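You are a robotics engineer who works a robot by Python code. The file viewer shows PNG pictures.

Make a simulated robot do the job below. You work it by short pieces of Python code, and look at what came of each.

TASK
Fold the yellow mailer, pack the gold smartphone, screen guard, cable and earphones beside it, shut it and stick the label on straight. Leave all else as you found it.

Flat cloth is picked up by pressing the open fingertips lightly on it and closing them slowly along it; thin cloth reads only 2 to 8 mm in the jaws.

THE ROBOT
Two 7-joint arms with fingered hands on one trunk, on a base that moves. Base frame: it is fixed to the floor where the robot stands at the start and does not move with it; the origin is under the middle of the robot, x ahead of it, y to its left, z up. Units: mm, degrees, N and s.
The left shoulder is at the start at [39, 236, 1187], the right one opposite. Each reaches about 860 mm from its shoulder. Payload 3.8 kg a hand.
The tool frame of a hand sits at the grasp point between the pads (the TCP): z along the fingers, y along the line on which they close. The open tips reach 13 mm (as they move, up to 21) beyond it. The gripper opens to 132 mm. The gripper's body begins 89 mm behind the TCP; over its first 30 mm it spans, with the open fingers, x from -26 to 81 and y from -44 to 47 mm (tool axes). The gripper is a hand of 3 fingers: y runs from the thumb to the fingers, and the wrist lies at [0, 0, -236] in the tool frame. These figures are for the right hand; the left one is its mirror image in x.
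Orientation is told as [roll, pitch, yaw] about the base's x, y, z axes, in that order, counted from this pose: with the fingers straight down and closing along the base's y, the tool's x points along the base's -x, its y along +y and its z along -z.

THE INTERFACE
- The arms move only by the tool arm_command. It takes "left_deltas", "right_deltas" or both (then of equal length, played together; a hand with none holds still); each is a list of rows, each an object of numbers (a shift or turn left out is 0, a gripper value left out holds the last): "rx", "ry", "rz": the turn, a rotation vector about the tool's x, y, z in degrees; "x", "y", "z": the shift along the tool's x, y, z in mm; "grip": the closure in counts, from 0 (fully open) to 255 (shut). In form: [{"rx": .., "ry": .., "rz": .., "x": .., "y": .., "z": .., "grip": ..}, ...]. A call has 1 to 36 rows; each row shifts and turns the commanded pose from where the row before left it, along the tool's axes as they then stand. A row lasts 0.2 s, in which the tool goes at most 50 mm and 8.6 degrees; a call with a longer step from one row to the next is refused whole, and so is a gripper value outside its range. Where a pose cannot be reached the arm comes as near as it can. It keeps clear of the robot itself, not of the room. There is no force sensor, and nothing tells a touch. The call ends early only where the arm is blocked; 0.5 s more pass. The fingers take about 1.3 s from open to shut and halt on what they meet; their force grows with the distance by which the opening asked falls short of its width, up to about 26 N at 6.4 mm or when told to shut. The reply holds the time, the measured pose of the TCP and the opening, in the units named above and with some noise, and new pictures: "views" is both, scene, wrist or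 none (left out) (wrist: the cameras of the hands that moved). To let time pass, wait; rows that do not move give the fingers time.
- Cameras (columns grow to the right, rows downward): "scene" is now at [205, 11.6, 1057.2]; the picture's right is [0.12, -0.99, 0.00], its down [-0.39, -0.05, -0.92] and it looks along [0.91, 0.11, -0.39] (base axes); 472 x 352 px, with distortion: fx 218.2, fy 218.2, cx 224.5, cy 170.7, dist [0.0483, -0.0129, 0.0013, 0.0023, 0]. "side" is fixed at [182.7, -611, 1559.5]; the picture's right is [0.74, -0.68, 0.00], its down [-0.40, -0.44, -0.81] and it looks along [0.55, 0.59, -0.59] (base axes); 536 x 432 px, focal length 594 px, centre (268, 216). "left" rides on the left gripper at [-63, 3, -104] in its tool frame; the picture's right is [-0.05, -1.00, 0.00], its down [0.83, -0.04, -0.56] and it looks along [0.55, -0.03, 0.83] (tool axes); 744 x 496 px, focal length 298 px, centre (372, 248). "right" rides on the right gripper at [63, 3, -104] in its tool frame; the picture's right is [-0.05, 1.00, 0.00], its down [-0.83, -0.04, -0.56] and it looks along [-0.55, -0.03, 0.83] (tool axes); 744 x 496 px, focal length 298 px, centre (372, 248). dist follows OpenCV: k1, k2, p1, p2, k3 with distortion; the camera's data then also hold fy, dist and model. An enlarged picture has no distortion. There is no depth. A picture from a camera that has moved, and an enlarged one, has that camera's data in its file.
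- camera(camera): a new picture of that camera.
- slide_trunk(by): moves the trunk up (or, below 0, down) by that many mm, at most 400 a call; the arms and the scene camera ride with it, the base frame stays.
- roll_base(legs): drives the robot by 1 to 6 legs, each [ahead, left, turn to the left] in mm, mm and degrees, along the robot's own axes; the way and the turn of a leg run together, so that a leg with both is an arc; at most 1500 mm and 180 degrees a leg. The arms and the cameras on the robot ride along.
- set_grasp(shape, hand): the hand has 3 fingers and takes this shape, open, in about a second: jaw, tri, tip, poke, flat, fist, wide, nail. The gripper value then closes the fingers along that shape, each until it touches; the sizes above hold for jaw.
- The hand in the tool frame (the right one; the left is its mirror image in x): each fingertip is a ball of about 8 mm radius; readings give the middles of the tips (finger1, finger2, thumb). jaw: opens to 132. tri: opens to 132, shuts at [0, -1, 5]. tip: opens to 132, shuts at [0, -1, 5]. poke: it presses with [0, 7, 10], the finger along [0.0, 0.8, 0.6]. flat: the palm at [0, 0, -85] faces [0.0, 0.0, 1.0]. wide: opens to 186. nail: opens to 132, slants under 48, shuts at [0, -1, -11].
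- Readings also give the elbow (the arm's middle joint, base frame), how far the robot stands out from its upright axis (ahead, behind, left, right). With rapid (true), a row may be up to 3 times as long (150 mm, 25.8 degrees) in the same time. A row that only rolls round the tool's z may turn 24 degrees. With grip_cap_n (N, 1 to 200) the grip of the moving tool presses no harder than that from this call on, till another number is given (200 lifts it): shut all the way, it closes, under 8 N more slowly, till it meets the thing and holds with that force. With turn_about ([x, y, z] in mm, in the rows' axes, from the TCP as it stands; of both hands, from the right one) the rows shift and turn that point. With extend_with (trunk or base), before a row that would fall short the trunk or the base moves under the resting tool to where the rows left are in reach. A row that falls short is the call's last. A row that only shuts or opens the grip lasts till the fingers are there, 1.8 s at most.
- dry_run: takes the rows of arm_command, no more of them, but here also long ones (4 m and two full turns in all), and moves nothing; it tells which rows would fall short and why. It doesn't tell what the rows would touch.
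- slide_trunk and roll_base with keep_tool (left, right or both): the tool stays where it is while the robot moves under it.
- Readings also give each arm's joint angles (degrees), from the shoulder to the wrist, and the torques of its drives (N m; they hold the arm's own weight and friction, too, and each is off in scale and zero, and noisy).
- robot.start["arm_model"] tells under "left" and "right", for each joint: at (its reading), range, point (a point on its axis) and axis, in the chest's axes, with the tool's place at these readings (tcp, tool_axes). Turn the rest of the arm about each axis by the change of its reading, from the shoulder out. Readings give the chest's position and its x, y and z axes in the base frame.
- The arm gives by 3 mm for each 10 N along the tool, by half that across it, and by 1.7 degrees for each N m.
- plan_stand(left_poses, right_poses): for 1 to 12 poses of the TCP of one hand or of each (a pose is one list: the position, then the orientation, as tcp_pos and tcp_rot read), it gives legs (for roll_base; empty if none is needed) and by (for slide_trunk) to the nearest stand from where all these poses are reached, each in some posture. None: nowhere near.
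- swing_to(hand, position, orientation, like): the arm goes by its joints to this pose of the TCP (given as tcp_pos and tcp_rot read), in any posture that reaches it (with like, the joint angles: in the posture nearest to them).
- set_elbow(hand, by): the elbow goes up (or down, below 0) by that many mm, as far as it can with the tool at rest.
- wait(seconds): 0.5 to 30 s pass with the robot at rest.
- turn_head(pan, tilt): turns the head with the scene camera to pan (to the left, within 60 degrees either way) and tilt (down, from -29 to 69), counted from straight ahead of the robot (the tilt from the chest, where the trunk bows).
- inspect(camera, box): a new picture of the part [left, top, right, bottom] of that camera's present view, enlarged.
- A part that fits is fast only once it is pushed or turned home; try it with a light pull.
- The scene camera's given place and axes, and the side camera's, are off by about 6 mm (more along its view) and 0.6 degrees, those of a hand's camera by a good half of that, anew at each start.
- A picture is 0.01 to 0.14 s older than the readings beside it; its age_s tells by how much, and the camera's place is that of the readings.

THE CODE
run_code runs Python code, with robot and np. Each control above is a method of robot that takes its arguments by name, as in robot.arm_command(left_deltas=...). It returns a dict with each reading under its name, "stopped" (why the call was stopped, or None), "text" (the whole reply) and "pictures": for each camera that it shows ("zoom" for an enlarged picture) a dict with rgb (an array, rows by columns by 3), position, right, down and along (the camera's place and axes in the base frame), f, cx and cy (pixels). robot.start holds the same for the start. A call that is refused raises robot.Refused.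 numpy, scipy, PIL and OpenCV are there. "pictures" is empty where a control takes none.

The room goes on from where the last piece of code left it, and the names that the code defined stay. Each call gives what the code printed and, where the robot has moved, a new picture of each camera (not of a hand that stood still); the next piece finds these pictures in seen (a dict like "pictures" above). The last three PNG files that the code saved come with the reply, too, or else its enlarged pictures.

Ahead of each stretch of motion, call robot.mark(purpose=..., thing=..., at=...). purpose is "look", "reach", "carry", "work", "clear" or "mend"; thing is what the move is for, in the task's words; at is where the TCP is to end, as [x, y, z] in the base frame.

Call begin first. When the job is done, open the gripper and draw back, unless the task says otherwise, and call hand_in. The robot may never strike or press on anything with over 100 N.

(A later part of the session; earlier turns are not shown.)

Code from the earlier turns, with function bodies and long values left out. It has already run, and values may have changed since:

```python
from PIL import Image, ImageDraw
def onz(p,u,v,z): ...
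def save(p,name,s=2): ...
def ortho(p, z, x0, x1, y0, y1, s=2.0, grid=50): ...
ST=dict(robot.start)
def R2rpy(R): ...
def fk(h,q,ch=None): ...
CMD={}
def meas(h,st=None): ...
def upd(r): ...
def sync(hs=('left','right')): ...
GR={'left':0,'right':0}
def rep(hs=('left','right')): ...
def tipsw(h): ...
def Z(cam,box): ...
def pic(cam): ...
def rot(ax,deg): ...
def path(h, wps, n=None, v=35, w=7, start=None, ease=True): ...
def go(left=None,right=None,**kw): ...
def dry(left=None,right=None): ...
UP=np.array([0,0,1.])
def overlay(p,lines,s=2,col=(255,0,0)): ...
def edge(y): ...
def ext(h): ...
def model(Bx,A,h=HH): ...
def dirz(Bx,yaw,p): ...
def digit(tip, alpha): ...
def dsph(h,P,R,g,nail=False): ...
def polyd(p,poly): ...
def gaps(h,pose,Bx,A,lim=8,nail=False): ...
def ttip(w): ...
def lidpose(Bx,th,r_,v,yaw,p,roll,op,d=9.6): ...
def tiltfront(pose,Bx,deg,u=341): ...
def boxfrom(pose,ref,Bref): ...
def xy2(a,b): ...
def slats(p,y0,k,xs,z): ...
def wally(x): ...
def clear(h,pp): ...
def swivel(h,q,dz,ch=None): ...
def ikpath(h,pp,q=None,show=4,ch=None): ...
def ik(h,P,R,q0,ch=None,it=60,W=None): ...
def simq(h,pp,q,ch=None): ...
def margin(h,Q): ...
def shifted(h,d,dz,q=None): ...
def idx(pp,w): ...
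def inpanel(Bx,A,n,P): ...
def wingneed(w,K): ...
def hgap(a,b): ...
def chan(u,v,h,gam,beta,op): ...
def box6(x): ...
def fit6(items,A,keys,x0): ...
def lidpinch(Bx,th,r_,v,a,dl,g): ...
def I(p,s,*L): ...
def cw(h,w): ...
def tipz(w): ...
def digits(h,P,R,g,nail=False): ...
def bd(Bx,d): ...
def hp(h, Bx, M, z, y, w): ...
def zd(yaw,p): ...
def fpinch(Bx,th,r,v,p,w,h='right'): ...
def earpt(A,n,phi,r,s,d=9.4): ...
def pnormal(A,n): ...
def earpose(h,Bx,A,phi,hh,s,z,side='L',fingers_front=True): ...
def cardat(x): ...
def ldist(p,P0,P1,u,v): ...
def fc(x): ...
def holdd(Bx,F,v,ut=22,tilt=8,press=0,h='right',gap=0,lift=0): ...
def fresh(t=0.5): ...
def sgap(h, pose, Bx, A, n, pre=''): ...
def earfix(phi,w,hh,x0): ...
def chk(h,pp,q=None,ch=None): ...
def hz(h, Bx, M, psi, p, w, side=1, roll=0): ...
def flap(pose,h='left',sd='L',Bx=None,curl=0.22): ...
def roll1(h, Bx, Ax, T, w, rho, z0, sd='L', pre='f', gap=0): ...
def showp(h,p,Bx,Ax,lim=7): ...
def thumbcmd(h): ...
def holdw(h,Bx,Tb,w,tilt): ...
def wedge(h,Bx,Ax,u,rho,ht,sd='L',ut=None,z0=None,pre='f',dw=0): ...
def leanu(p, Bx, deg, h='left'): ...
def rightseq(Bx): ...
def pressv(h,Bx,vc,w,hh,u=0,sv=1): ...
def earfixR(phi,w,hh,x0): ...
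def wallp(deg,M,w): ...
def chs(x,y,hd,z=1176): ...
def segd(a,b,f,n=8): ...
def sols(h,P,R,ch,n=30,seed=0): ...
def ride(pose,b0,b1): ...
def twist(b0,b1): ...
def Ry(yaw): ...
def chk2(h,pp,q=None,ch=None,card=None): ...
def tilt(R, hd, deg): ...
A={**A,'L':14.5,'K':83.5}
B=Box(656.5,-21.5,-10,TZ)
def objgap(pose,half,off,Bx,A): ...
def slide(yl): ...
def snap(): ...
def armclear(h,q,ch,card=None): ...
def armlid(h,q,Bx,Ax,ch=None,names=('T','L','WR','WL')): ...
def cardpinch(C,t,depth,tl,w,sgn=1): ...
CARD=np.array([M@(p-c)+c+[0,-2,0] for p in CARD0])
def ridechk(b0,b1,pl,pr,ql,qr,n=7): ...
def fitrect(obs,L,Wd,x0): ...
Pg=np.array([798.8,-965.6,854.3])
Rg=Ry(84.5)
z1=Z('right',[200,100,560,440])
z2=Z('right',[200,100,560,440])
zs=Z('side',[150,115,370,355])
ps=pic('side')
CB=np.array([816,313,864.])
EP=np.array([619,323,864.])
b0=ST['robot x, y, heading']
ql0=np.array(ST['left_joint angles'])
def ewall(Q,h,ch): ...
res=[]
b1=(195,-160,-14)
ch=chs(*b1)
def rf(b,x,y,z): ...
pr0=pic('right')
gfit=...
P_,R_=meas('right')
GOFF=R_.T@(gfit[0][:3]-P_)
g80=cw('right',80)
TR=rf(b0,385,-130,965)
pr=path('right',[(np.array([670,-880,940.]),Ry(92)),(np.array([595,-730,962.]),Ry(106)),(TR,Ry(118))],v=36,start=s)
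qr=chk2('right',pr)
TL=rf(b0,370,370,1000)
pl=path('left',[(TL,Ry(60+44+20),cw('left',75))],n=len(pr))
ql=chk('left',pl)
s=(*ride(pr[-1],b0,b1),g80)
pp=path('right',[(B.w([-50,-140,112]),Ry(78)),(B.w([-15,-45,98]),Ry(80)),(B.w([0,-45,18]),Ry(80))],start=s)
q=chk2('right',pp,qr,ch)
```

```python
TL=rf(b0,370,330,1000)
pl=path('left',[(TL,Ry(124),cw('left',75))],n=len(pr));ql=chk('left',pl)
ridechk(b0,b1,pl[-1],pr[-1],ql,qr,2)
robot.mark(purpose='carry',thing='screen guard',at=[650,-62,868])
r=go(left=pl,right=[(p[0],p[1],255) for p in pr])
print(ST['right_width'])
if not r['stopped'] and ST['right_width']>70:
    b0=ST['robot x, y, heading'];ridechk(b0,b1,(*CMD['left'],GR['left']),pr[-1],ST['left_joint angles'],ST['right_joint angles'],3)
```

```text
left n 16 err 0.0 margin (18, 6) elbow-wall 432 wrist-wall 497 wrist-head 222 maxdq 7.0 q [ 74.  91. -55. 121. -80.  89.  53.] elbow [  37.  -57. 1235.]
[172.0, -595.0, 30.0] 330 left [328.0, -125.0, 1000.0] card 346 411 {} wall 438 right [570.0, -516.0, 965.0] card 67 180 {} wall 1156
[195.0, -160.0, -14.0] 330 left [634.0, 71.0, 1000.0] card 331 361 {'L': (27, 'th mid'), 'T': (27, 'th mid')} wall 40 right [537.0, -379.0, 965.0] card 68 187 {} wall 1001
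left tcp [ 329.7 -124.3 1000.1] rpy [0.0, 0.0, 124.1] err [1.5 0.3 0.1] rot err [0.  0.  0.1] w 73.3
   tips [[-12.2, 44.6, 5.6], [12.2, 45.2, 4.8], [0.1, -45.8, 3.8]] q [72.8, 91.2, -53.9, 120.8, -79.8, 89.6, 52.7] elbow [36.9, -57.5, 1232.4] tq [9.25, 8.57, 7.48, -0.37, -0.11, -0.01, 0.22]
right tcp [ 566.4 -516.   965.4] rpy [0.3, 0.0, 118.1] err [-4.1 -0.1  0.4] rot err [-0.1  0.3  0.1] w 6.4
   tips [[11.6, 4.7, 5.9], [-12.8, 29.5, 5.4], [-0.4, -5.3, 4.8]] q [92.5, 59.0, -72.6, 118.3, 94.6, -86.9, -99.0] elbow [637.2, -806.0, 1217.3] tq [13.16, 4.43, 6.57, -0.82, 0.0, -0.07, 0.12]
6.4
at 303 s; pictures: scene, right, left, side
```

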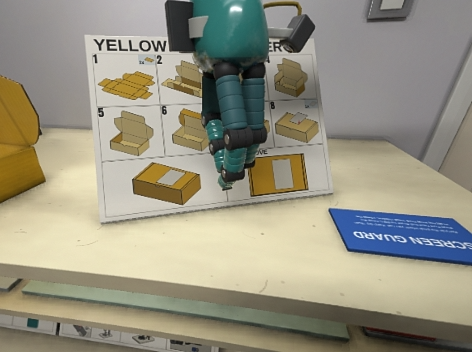

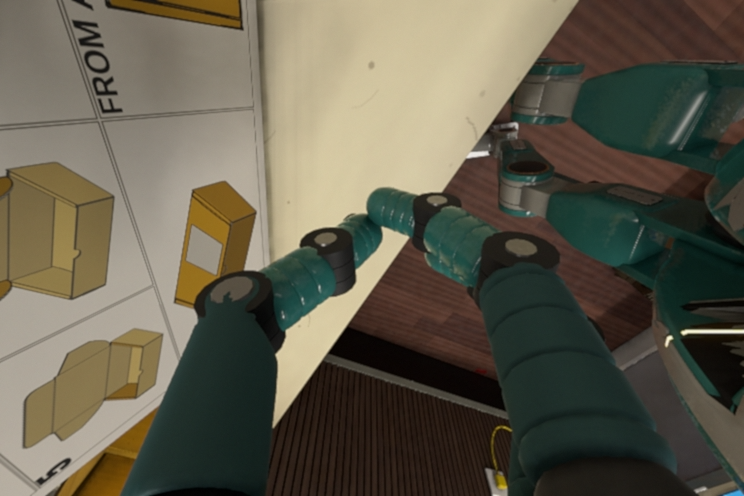

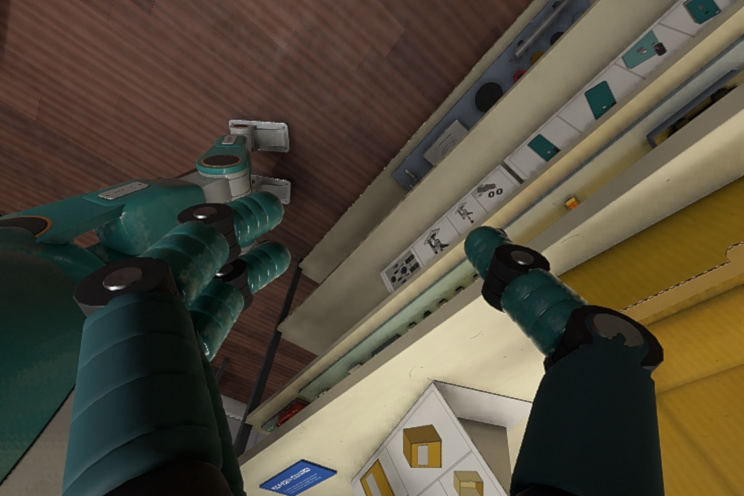

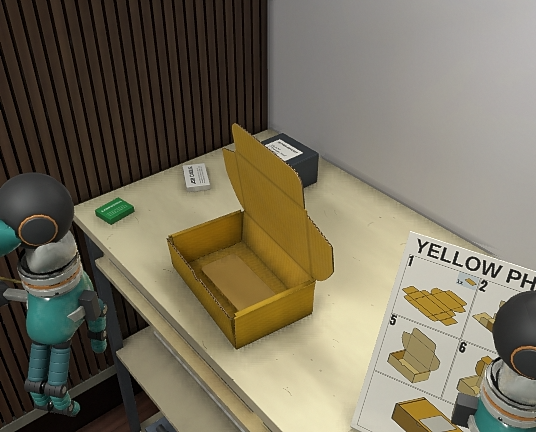

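```python
zs=Z('scene',[315,190,472,290]);save(zs,'a.png',2);Image.fromarray(ortho(zs,855,500,740,-920,-660,4,20)).save('b.png')
zc=Z('scene',[70,20,350,240]);Image.fromarray(overlay(zc,[list(CARD)+[CARD[0]]],2)).save('c.png')
```

```text
at 303 s; pictures: a.png, b.png, c.png
```

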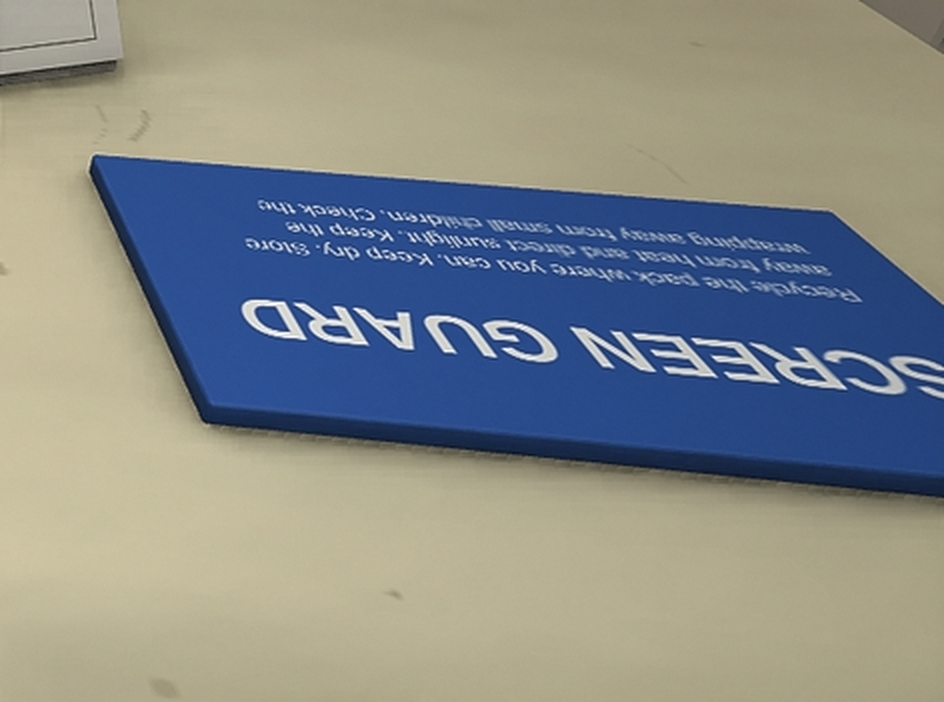

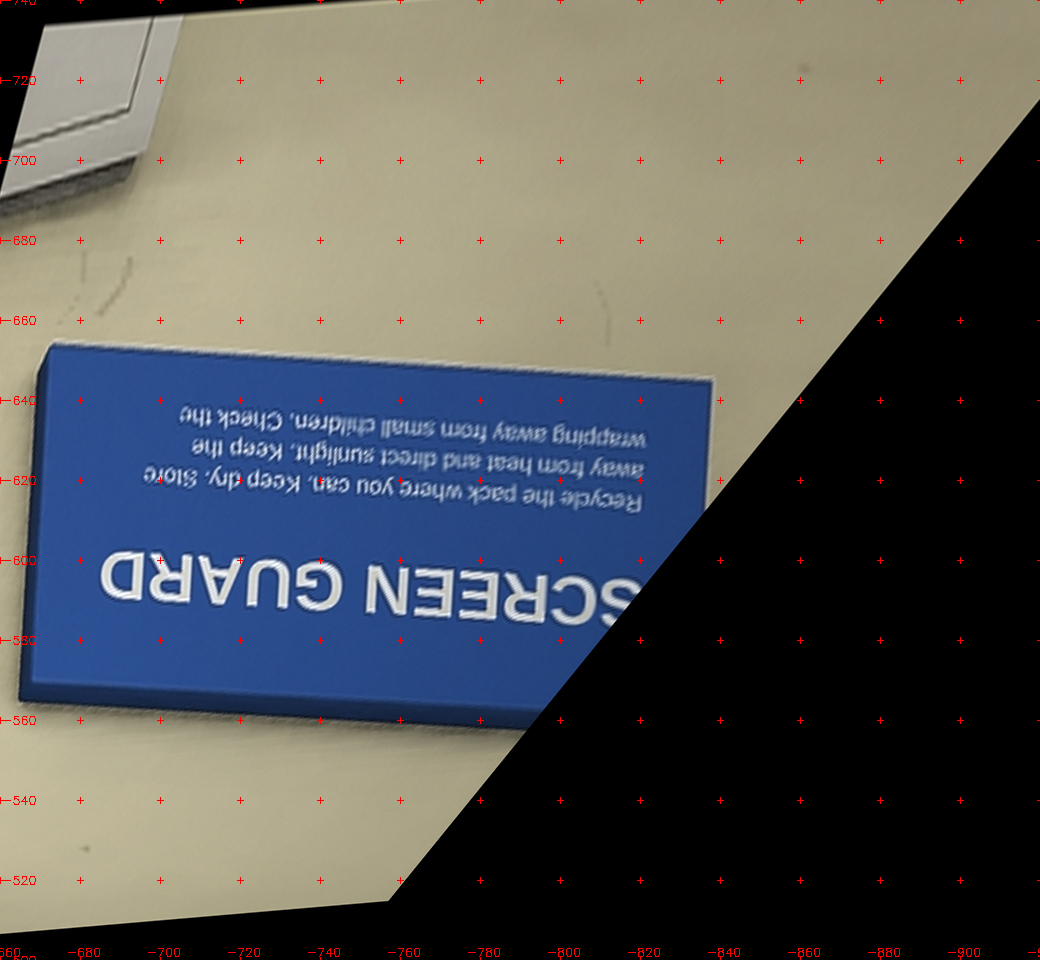

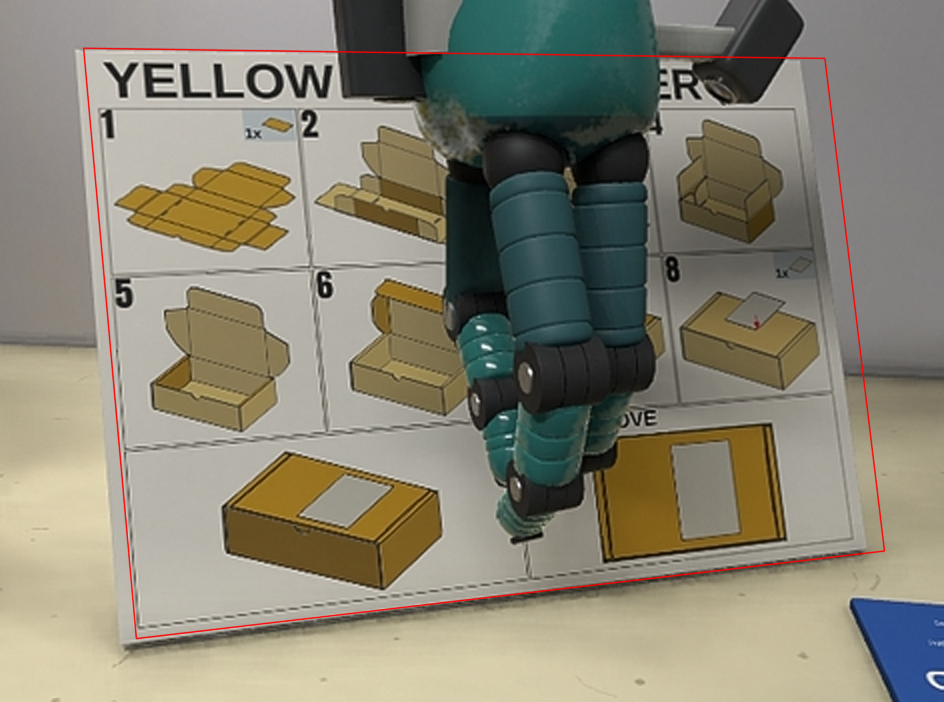

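```python
sync(('right',));GC=np.array([607,-753,863.]);yg=86.8;G1=GC+Ry(yg)@np.array([-8,0,0]);g98=cw('right',98)
pp=path('right',[(np.array([580,-640,950.]),Ry(100),cw('right',70)),(G1+[0,0,42],Ry(yg),g98)],v=40,w=8)
q=chk2('right',pp);clear('right',pp)
sl=path('right',[(G1,Ry(yg)),(np.array([598,-907,863.]),Ry(87)),(np.array([596,-956,845.]),Ry(87))],v=20,start=pp[-1]);chk2('right',sl,q);clear('right',sl)
print(dry(right=pp+sl)['text'][:150])
```

```text
right n 7 err 0.0 margin (8, 4) arm-card [191, 199, 199, 199, 199, 195, 189] q [ 73. 101. -76. 134.  89. -69. -96.] elbow [  535. -1014.  1248.]
right clear {'card': 64, 'printer': 685, 'table': 42, 'wall': 345}
right n 15 err 0.0 margin (10, 4) arm-card [181, 173, 169, 170, 174, 182, 194, 199, 199, 199, 199, 199, 199, 199, 199] q [  56.  124.  -94.  124.   94.  -40. -136.] elbow [  432. -1060.  1309.]
right clear {'card': 48, 'printer': 855, 'table': 0, 'wall': 345}
every row is in reach
right fingertips at the last pose, as now bent (base frame): [[592.0, -967.0, 838.0], [570.0, -941.0, 839.0], [604.0, -955.0, 840.0]]
every row is in reach
right fingertips at the last pose, as now bent (base frame): [[592.0, -967.0, 838.0], [570.0, -941.0, 839.0], [604.0, -955.0, 84
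at 303 s; pictures: scene, side
```

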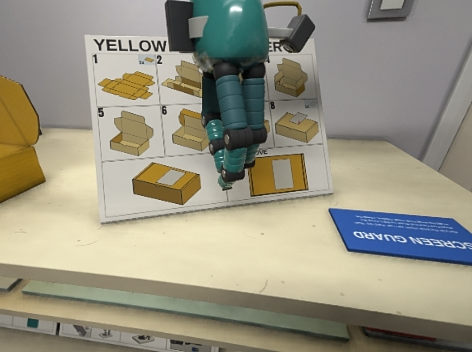

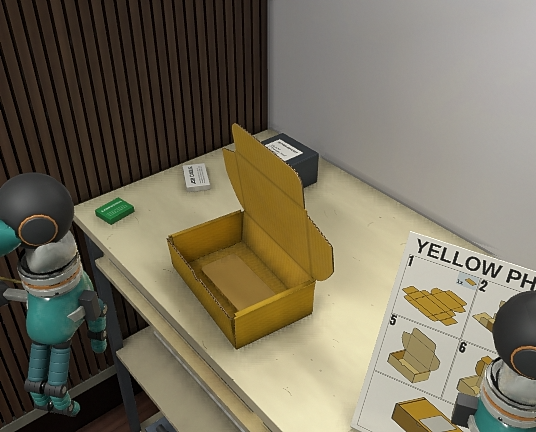

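```python
robot.mark(purpose='mend',thing='screen guard',at=[float(x) for x in G1])
r=go(right=pp,grip_cap_n=6)
pr_=pic('right');Image.fromarray(ortho(pr_,856,520,700,-880,-650,4,20)).save('a.png')
```

```text
right tcp [ 609.9 -745.5  905.7] rpy [-0.2, -0.3, 86.5] err [ 2.5 -0.5  0.7] rot err [ 0.3 -0.2 -0.3] w 92.1
   tips [[12.4, 55.7, 5.4], [-12.5, 55.5, 6.5], [-0.3, -57.1, 4.8]] q [72.3, 101.1, -75.7, 133.9, 89.1, -68.7, -95.8] elbow [535.0, -1016.4, 1248.5] tq [7.48, 5.56, 5.83, -0.21, -0.07, -0.17, 0.2]
at 305 s; pictures: scene, right, side, a.png
```

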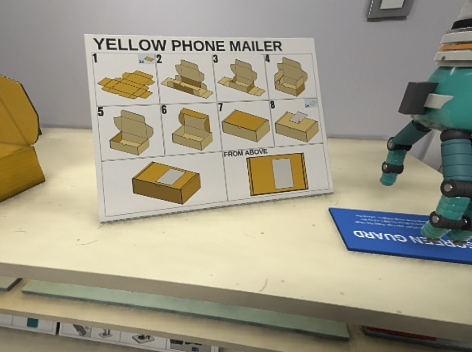

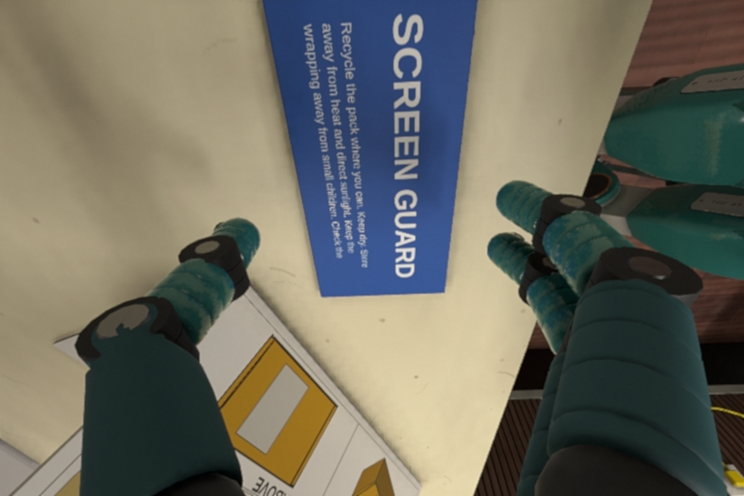

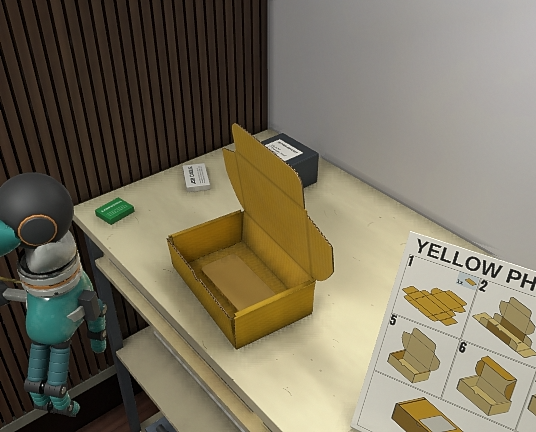

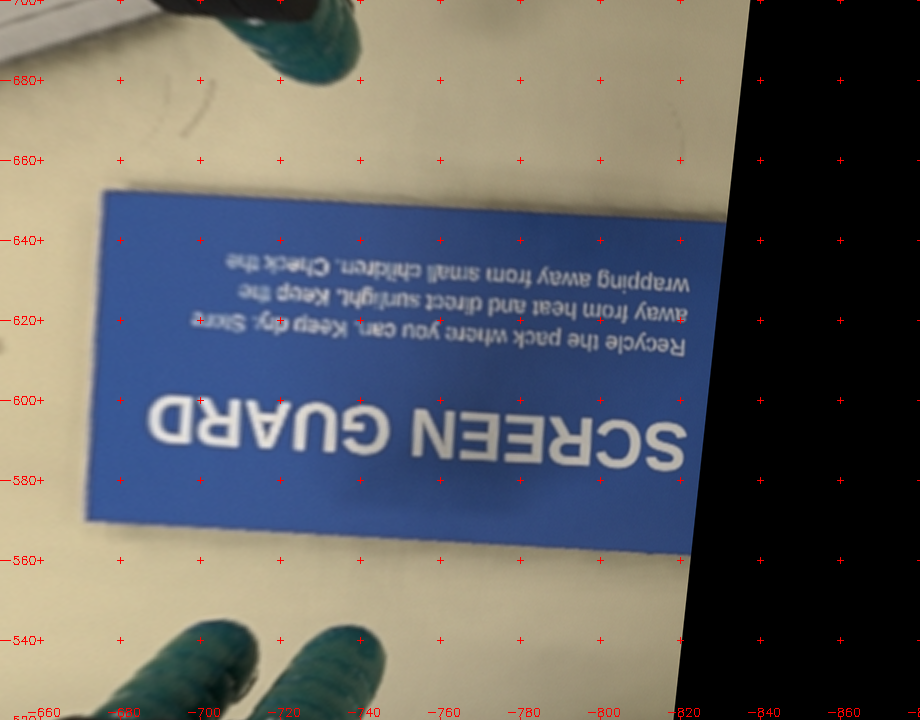

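```python
sync(('right',));G1=np.array([607.2,-748,862.7]);yg=86.9;g96=cw('right',96);g76=cw('right',76)
r=go(right=path('right',[(G1,Ry(yg),g96)],n=4)+[(G1,Ry(yg),g76)]);print(np.round(tipsw('right'),1),ext('right'))
if 74<ST['right_width']<88 and 1<ext('right')[2]<12:
    E1=np.array([598.5,-906,862.9])
    robot.mark(purpose='mend',thing='screen guard',at=[float(x) for x in E1])
    r=go(right=path('right',[(E1,Ry(yg),g76)],v=18));print(np.round(tipsw('right'),1),ext('right'))
pr_=pic('right');Image.fromarray(ortho(pr_,856,520,700,-1030,-800,4,20)).save('a.png')
```

```text
right tcp [ 605.8 -745.8  864.5] rpy [0.2, 0.1, 87.2] err [-1.4  2.2  1.8] rot err [-0.1  0.2  0.3] w 87.9
   tips [[11.9, 51.2, 5.2], [-11.9, 52.3, 5.1], [-0.7, -49.1, 4.5]] q [67.6, 97.3, -78.2, 132.5, 82.6, -65.2, -94.0] elbow [546.8, -1009.5, 1229.2] tq [5.42, 6.82, 3.91, -0.55, -0.47, -0.22, 0.11]
[[ 554.1 -755.2  859.5]
 [ 554.1 -731.4  859.6]
 [ 654.9 -747.5  859.8]] [-1.6  1.1  6.3]
right tcp [ 598.8 -903.   864.5] rpy [0.2, 0.0, 87.2] err [0.3 3.  1.6] rot err [0.  0.2 0.3] w 75.6
   tips [[11.9, 46.0, 4.6], [-11.9, 47.1, 5.0], [0.0, -46.3, 4.1]] q [60.2, 121.4, -89.2, 129.7, 90.3, -47.5, -124.8] elbow [443.7, -1061.2, 1303.3] tq [2.1, 7.9, 3.58, -1.19, -0.24, -0.39, 0.09]
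[[ 552.3 -912.6  860.1]
 [ 552.3 -888.8  859.7]
 [ 645.  -905.3  860.2]] [-0.1  1.8  2.9]
at 309 s; pictures: scene, right, side, a.png
```

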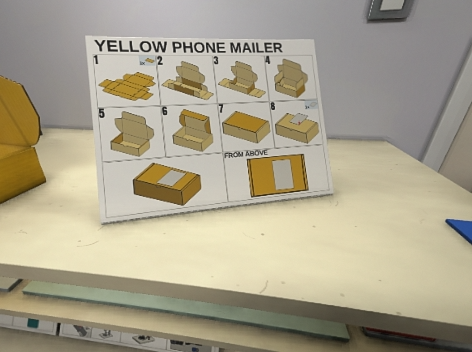

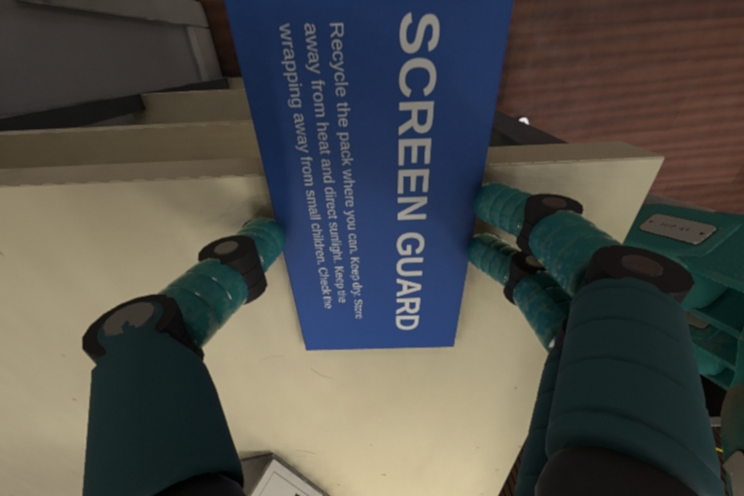

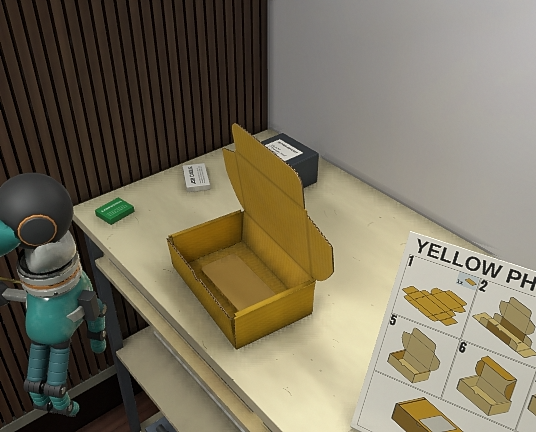

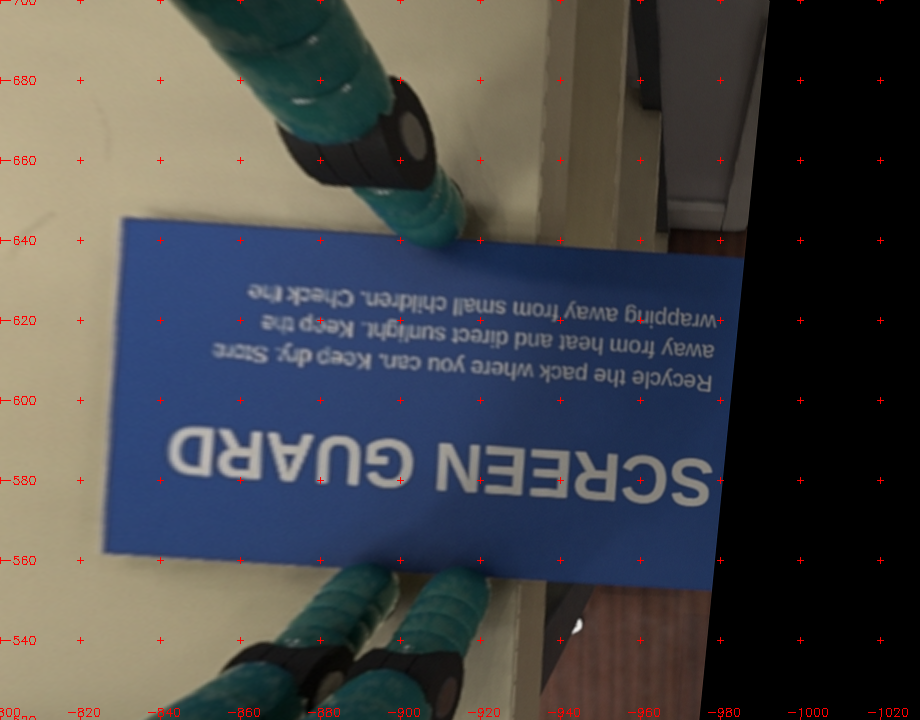

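```python
g99=cw('right',100);Rg=Ry(86.8);Pg=np.array([596,-957,843.5])
robot.mark(purpose='mend',thing='screen guard',at=[float(x) for x in Pg])
o=(E1+[0,0,2],Rg,g99)
r=go(right=[(E1+[0,0,2],Rg,g76),o]+path('right',[(np.array([597,-940,868.]),Rg,g99),(Pg+[0,0,17],Rg,g99),(Pg,Rg,g99)],n=6,start=o),grip_cap_n=200)
print(np.round(tipsw('right'),1),ext('right'))
pr_=pic('right');Image.fromarray(ortho(pr_,856,520,700,-1030,-800,4,20)).save('a.png')
```

```text
right tcp [ 597.  -956.1  843.5] rpy [0.2, 0.0, 87.2] err [ 1.   0.9 -0. ] rot err [0.  0.2 0.4] w 99.1
   tips [[12.3, 58.2, 4.4], [-12.1, 58.5, 5.0], [0.0, -59.1, 4.1]] q [56.3, 123.1, -94.8, 124.4, 93.0, -39.7, -135.2] elbow [434.1, -1061.6, 1306.5] tq [2.4, 9.4, 4.49, -0.99, -0.08, -0.03, 0.17]
[[ 538.3 -965.5  839.3]
 [ 539.1 -941.2  838.7]
 [ 656.  -959.   839.2]] [-0.1  0.2 -1.8]
at 312 s; pictures: scene, right, side, a.png
```

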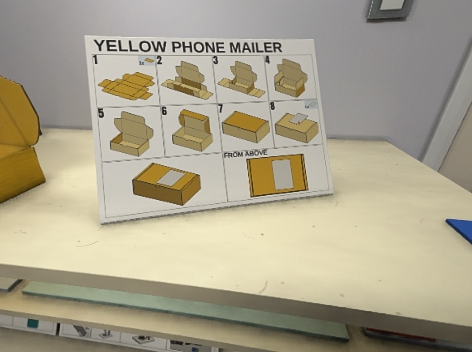

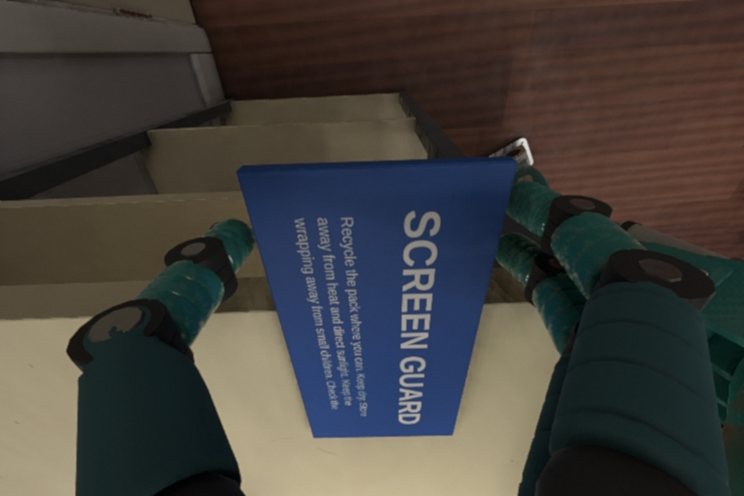

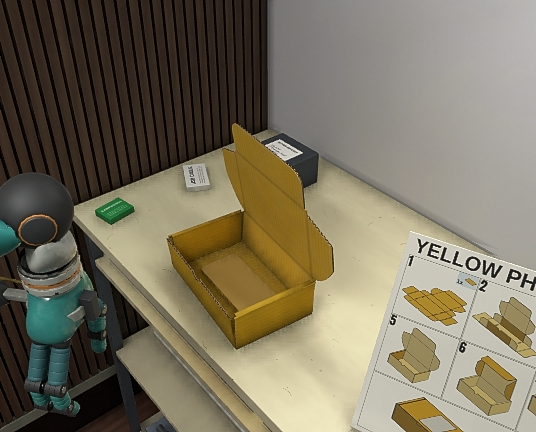

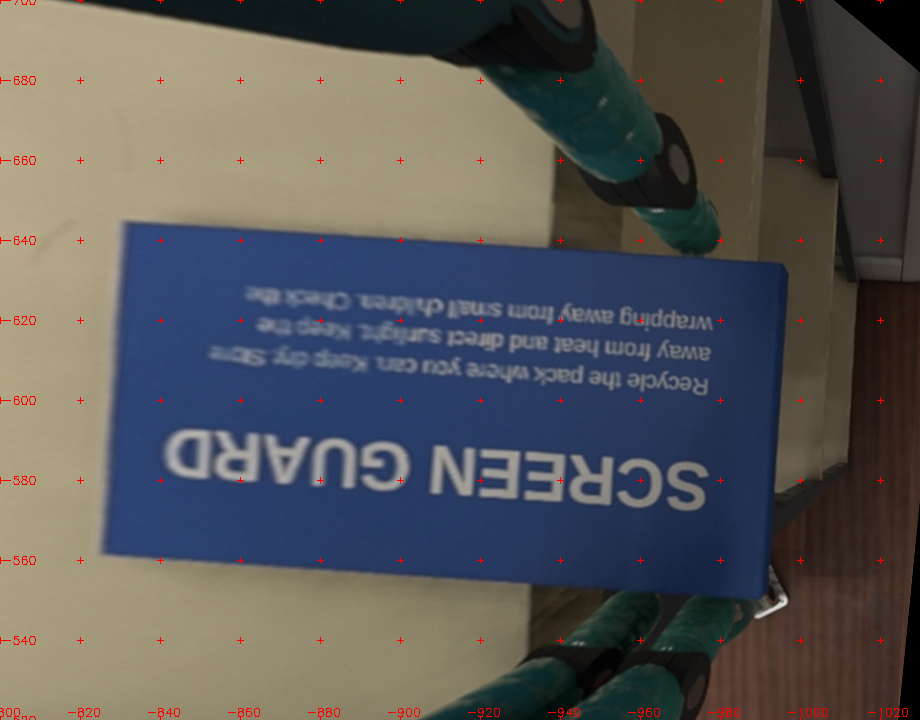

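```python
Pg=Pg+[-1.5,0,0];Rg=Ry(86.1)
r=go(right=[(Pg,Rg,cw('right',88)),(Pg,Rg,255)]);print(np.round(tipsw('right'),1),ext('right'))
def gfitf(px):
    p=pic('right');P_,R_=meas('right');c=P_+R_@np.array([-44,0,-10]);x,res=fitrect([(p,*uv,ab) for uv,ab in zip(px,((-1,-1),(-1,1),(1,1),(1,-1)))],166,83,np.r_[c,0,0,R2rpy(R_)[2]])
    print('guard',x,res,'in tool',np.round(R_.T@(x[:3]-P_),1))
save(pic('right'),'a.png',2)
```

```text
right tcp [ 594.9 -955.8  842.5] rpy [0.1, 0.1, 86.4] err [ 0.4  1.2 -1. ] rot err [-0.1  0.1  0.3] w 71.2
   tips [[11.6, 41.6, 5.8], [-12.0, 39.2, 4.4], [0.5, -50.1, 3.6]] q [56.2, 123.2, -94.7, 124.6, 92.8, -39.6, -134.3] elbow [432.0, -1059.8, 1308.3] tq [2.54, 9.07, 4.29, -1.0, -0.09, -0.06, 0.16]
[[ 552.6 -964.8  836.8]
 [ 556.5 -941.4  838.1]
 [ 644.9 -959.5  838.8]] [-0.1  0.2 -0.9]
at 314 s; pictures: scene, right, side, a.png
```

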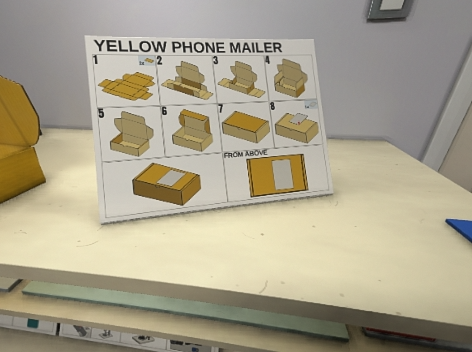

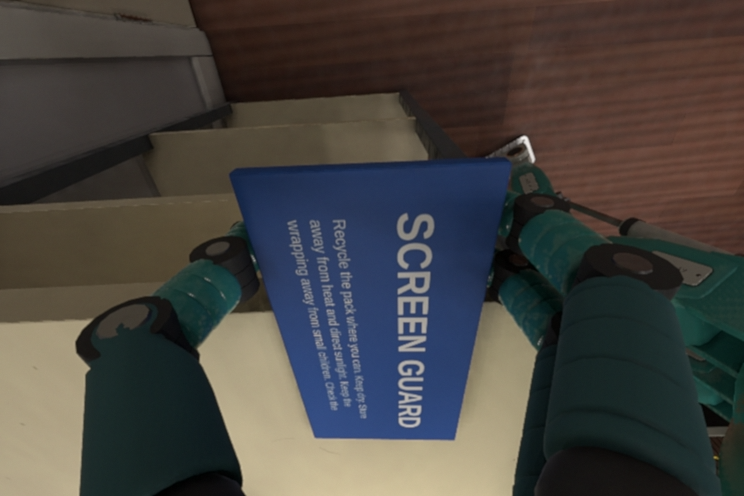

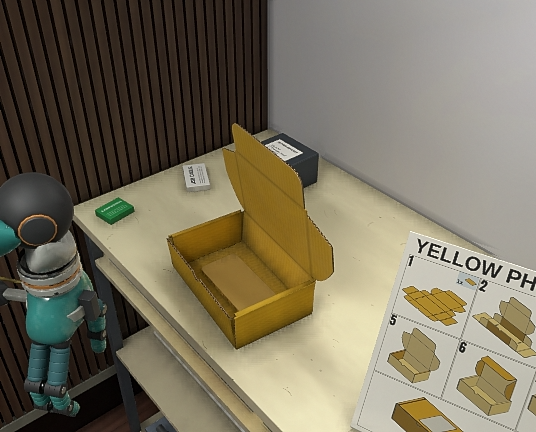

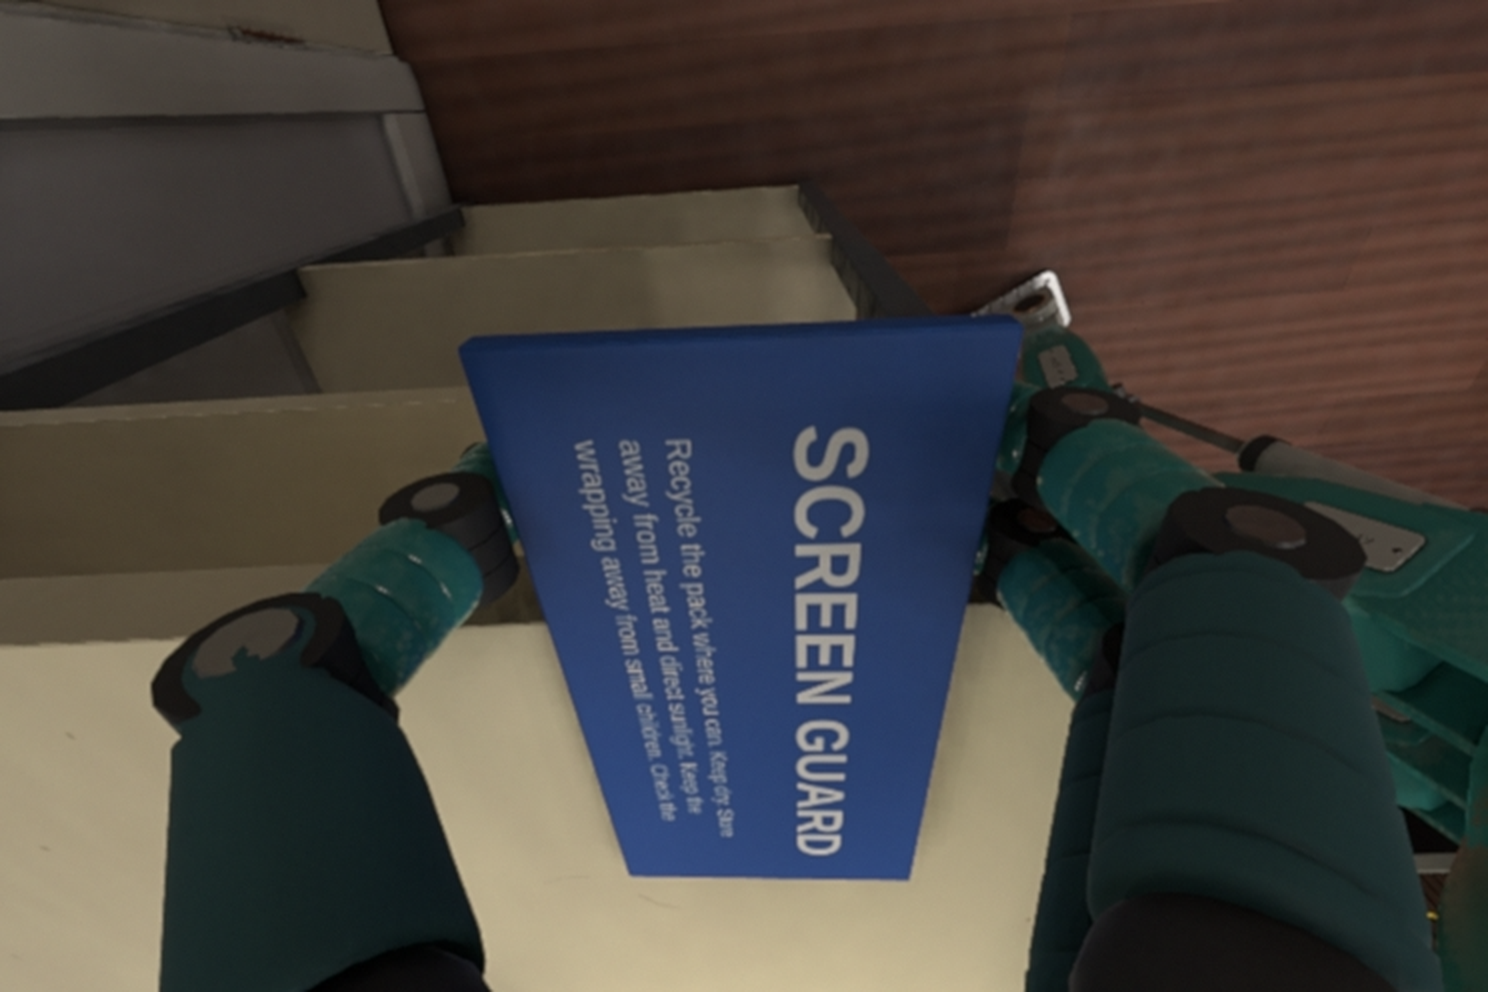

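```python
robot.mark(purpose='carry',thing='screen guard',at=[650,-62,868])
r=go(right=path('right',[(Pg+[0,0,28],Rg,255),(Pg+[0,12,42],Rg,255),(Pg+[0,45,46],Rg,255)],n=7))
z1=pic('right')
r=go(right=path('right',[(np.array([596,-800,892.]),Ry(93),255)],v=22))
z2=pic('right')
Image.fromarray(np.hstack([z['rgb'][120:480,200:560] for z in(z1,z2)])).resize((1440,720)).save('a.png')
```

```text
right tcp [ 595.5 -910.2  889.1] rpy [0.1, 0.2, 86.3] err [ 1.   1.8 -0.4] rot err [-0.2  0.1  0.2] w 59.3
   tips [[12.3, 34.2, 3.7], [-12.1, 33.1, 3.2], [0.0, -42.4, 3.3]] q [58.9, 125.9, -85.5, 131.2, 94.7, -49.2, -127.7] elbow [421.9, -1060.3, 1314.4] tq [2.27, 7.89, 4.61, -1.45, 0.06, 0.01, 0.13]
right tcp [ 595.7 -798.8  889.6] rpy [0.0, 0.2, 93.3] err [-0.3  1.2 -2.4] rot err [-0.2 -0.   0.3] w 59.3
   tips [[12.3, 34.2, 3.7], [-12.1, 33.1, 3.2], [0.0, -42.4, 3.3]] q [62.6, 109.6, -74.8, 136.1, 87.5, -61.8, -109.2] elbow [498.6, -1040.8, 1268.5] tq [5.52, 7.86, 5.45, -0.43, -0.01, 0.02, 0.1]
at 317 s; pictures: scene, right, side, a.png
```

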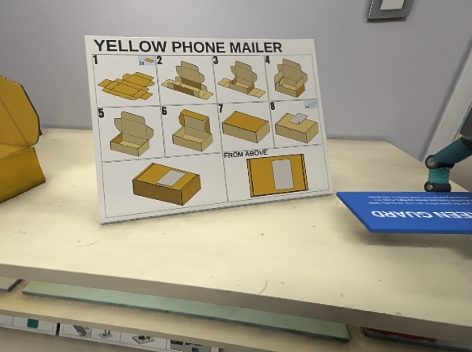

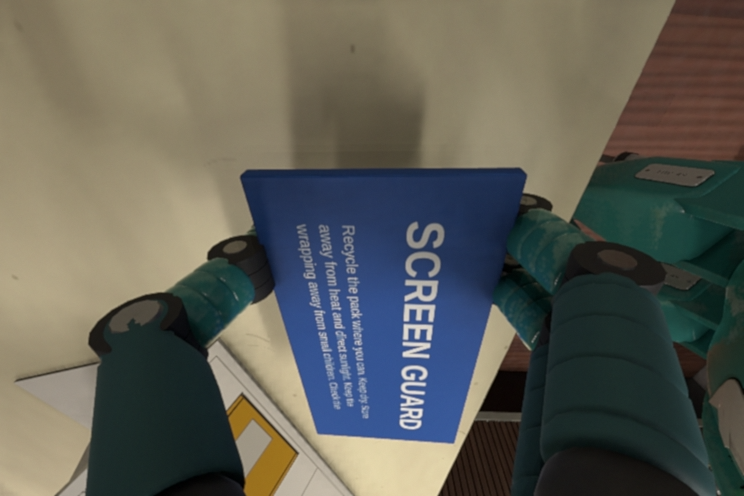

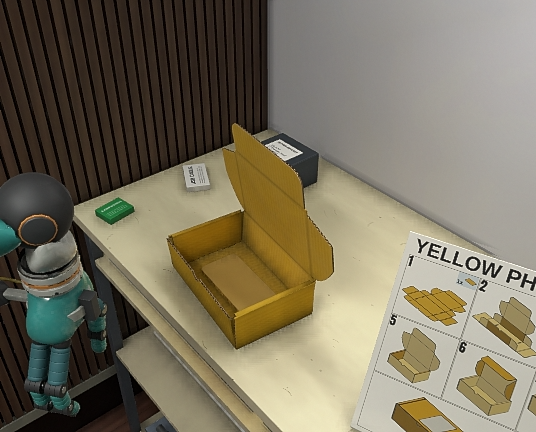

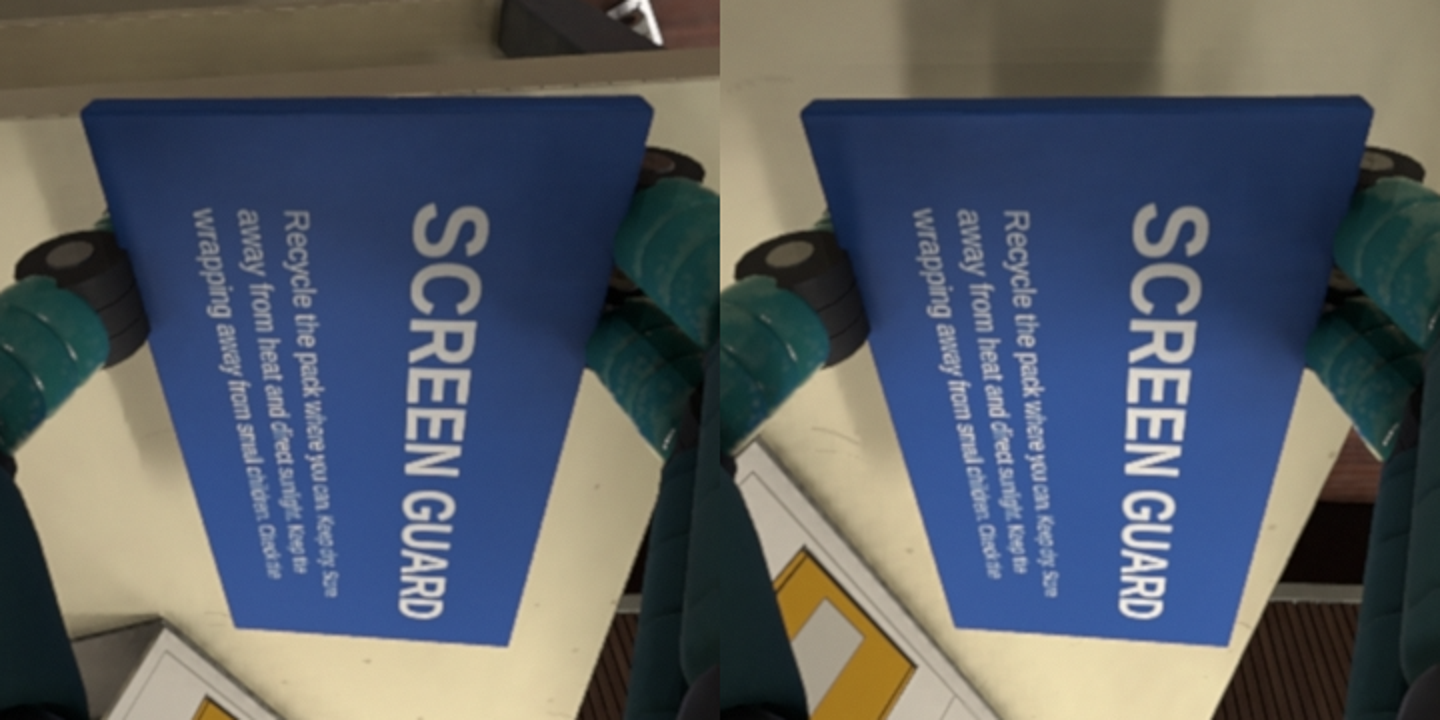

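```python
gfitf([(240.5,178),(526.5,178),(454,443),(317.5,434)])
b0=ST['robot x, y, heading'];g60=cw('right',60);s=(*CMD['right'],g60)
TR=rf(b0,392,-140,915);print(TR)
pr=path('right',[(np.array([583,-680,905.]),Ry(104)),(TR,Ry(112))],v=24,start=s)
qr=chk2('right',pr);clear('right',pr);print([objgap(p,(83,42,7),(-44,-3,-14),B,A)[1] for p in pr])
ridechk(b0,b1,(*CMD['left'],GR['left']),pr[-1],ST['left_joint angles'],qr)
for t in np.linspace(0,1,7):
    tw=np.array(twist(b0,b1))*t;th=np.radians(tw[2]);k=1 if abs(th)<1e-6 else np.sin(th/2)/(th/2)
    d=rot(UP,b0[2]+tw[2]/2)@np.array([tw[0],tw[1],0])*k;bb=(b0[0]+d[0],b0[1]+d[1],b0[2]+tw[2]);p=ride(pr[-1],b0,bb);c=p[0]+p[1]@[-44,0,0]
    print(objgap(p,(83,42,7),(-44,-3,-14),B,A),round(c[0]-edge(c[1])),end='; ')
```

```text
guard [ 592.1 -751.3  906.     4.5    1.7   92.6] [ 0.1  0.5  0.1 -0.4 -0.2  0.3 -0.2 -0.3] in tool [-47.6   0.9 -16.6]
[ 581.61180915 -521.05835087  915.        ]
right n 14 err 0.0 margin (6, 4) arm-card [199, 199, 199, 199, 198, 194, 190, 185, 180, 176, 172, 168, 160, 155] q [ 83.  57. -71. 117.  86. -86. -95.] elbow [ 639. -814. 1172.]
right clear {'card': 43, 'printer': 650, 'table': 31, 'wall': 362}
[73, 75, 77, 78, 80, 80, 78, 76, 70, 65, 60, 56, 51, 48]
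[172.0, -595.0, 30.0] 330 left [328.0, -125.0, 1000.0] card 346 410 {} wall 438 right [582.0, -521.0, 915.0] card 43 154 {} wall 1162
[152.0, -523.0, 23.0] 354 left [367.0, -77.0, 1000.0] card 348 399 {} wall 351 right [568.0, -502.0, 915.0] card 50 166 {} wall 1151
[142.0, -450.0, 15.0] 368 left [412.0, -34.0, 1000.0] card 348 388 {} wall 271 right [557.0, -482.0, 915.0] card 55 170 {} wall 1134
[141.0, -375.0, 8.0] 373 left [462.0, 3.0, 1000.0] card 344 378 {} wall 199 right [549.0, -460.0, 915.0] card 57 172 {} wall 1110
[150.0, -301.0, 1.0] 368 left [516.0, 33.0, 1000.0] card 340 370 {} wall 135 right [543.0, -437.0, 915.0] card 58 171 {} wall 1081
[168.0, -229.0, -7.0] 354 left [574.0, 55.0, 1000.0] card 335 364 {} wall 82 right [541.0, -414.0, 915.0] card 57 168 {} wall 1046
[195.0, -160.0, -14.0] 330 left [634.0, 71.0, 1000.0] card 331 360 {'L': (27, 'th mid'), 'T': (27, 'th mid')} wall 39 right [541.0, -391.0, 915.0] card 53 162 {} wall 1006
('card', 48) 57; ('card', 55) 48; ('card', 46) 41; ('card', 35) 37; ('card', 26) 36; ('card', 19) 38; ('card', 16) 43;
at 317 s; pictures: none, as the robot has not moved
```

```python
TR=rf(b0,386,-138,918)
pr=path('right',[(np.array([580,-680,905.]),Ry(108)),(TR,Ry(124))],v=24,start=s)
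qr=chk2('right',pr);clear('right',pr)
o=[]
for t in np.linspace(0,1,7):
    tw=np.array(twist(b0,b1))*t;th=np.radians(tw[2]);k=1 if abs(th)<1e-6 else np.sin(th/2)/(th/2)
    d=rot(UP,b0[2]+tw[2]/2)@np.array([tw[0],tw[1],0])*k;bb=(b0[0]+d[0],b0[1]+d[1],b0[2]+tw[2]);p=ride(pr[-1],b0,bb);c=p[0]+p[1]@[-47,0,0]
    o.append((objgap(p,(83,42,7),(-47,1,-14),B,A)[1],round(c[0]-edge(c[1]))))
print(o)
r=go(right=[(p[0],p[1],255) for p in pr])
if not r['stopped'] and ST['right_width']>55 and min(a for a,b in o)>30:
    r=upd(robot.roll_base(legs=[twist(ST['robot x, y, heading'],b1)]));sync();rep();print(ST['robot x, y, heading'],ST['chest position'],ST['stands out'])
```

```text
right n 14 err 0.0 margin (6, 4) arm-card [199, 199, 199, 199, 199, 196, 193, 189, 185, 181, 178, 170, 163, 158] q [  84.   58.  -71.  118.   86.  -87. -106.] elbow [ 639. -814. 1174.]
right clear {'card': 52, 'printer': 645, 'table': 31, 'wall': 363}
[(54, 41), (63, 31), (71, 25), (67, 21), (57, 20), (48, 23), (40, 28)]
right tcp [ 573.7 -520.7  916.3] rpy [0.1, 0.1, 124.3] err [-1.7  1.6 -1.7] rot err [-0.1  0.   0.3] w 59.0
   tips [[12.3, 34.2, 3.7], [-12.4, 35.0, 3.3], [0.0, -42.4, 3.3]] q [85.4, 57.6, -73.4, 117.8, 87.1, -84.9, -106.0] elbow [639.5, -812.6, 1180.3] tq [12.85, 4.04, 6.79, -0.34, -0.12, 0.0, 0.1]
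left tcp [ 633.2   62.5 1000.5] rpy [0.0, -0.1, 80.2] err [0. 0. 0.] rot err [0. 0. 0.] w 73.3
   tips [[-12.2, 44.6, 5.6], [12.2, 45.2, 4.8], [0.1, -45.8, 3.8]] q [72.7, 91.2, -54.0, 120.8, -79.8, 89.6, 52.7] elbow [472.8, 310.0, 1231.3] tq [9.55, 8.24, 7.47, -0.47, -0.1, 0.06, 0.21]
right tcp [ 536.4 -392.7  915.4] rpy [0.0, 0.0, 80.4] err [0. 0. 0.] rot err [0. 0. 0.] w 58.5
   tips [[12.2, 35.1, 4.3], [-12.4, 35.0, 3.3], [0.4, -40.9, 2.8]] q [85.4, 57.6, -73.4, 117.9, 87.0, -84.8, -106.0] elbow [382.5, -649.6, 1180.9] tq [13.39, 4.21, 6.75, -0.12, -0.03, -0.02, 0.15]
[191.7, -167.3, -14.1] [182.6, -164.5, 1173.5] [466.0, 280.0, 605.0, 485.0]
at 325 s; pictures: scene, right, left, side
```

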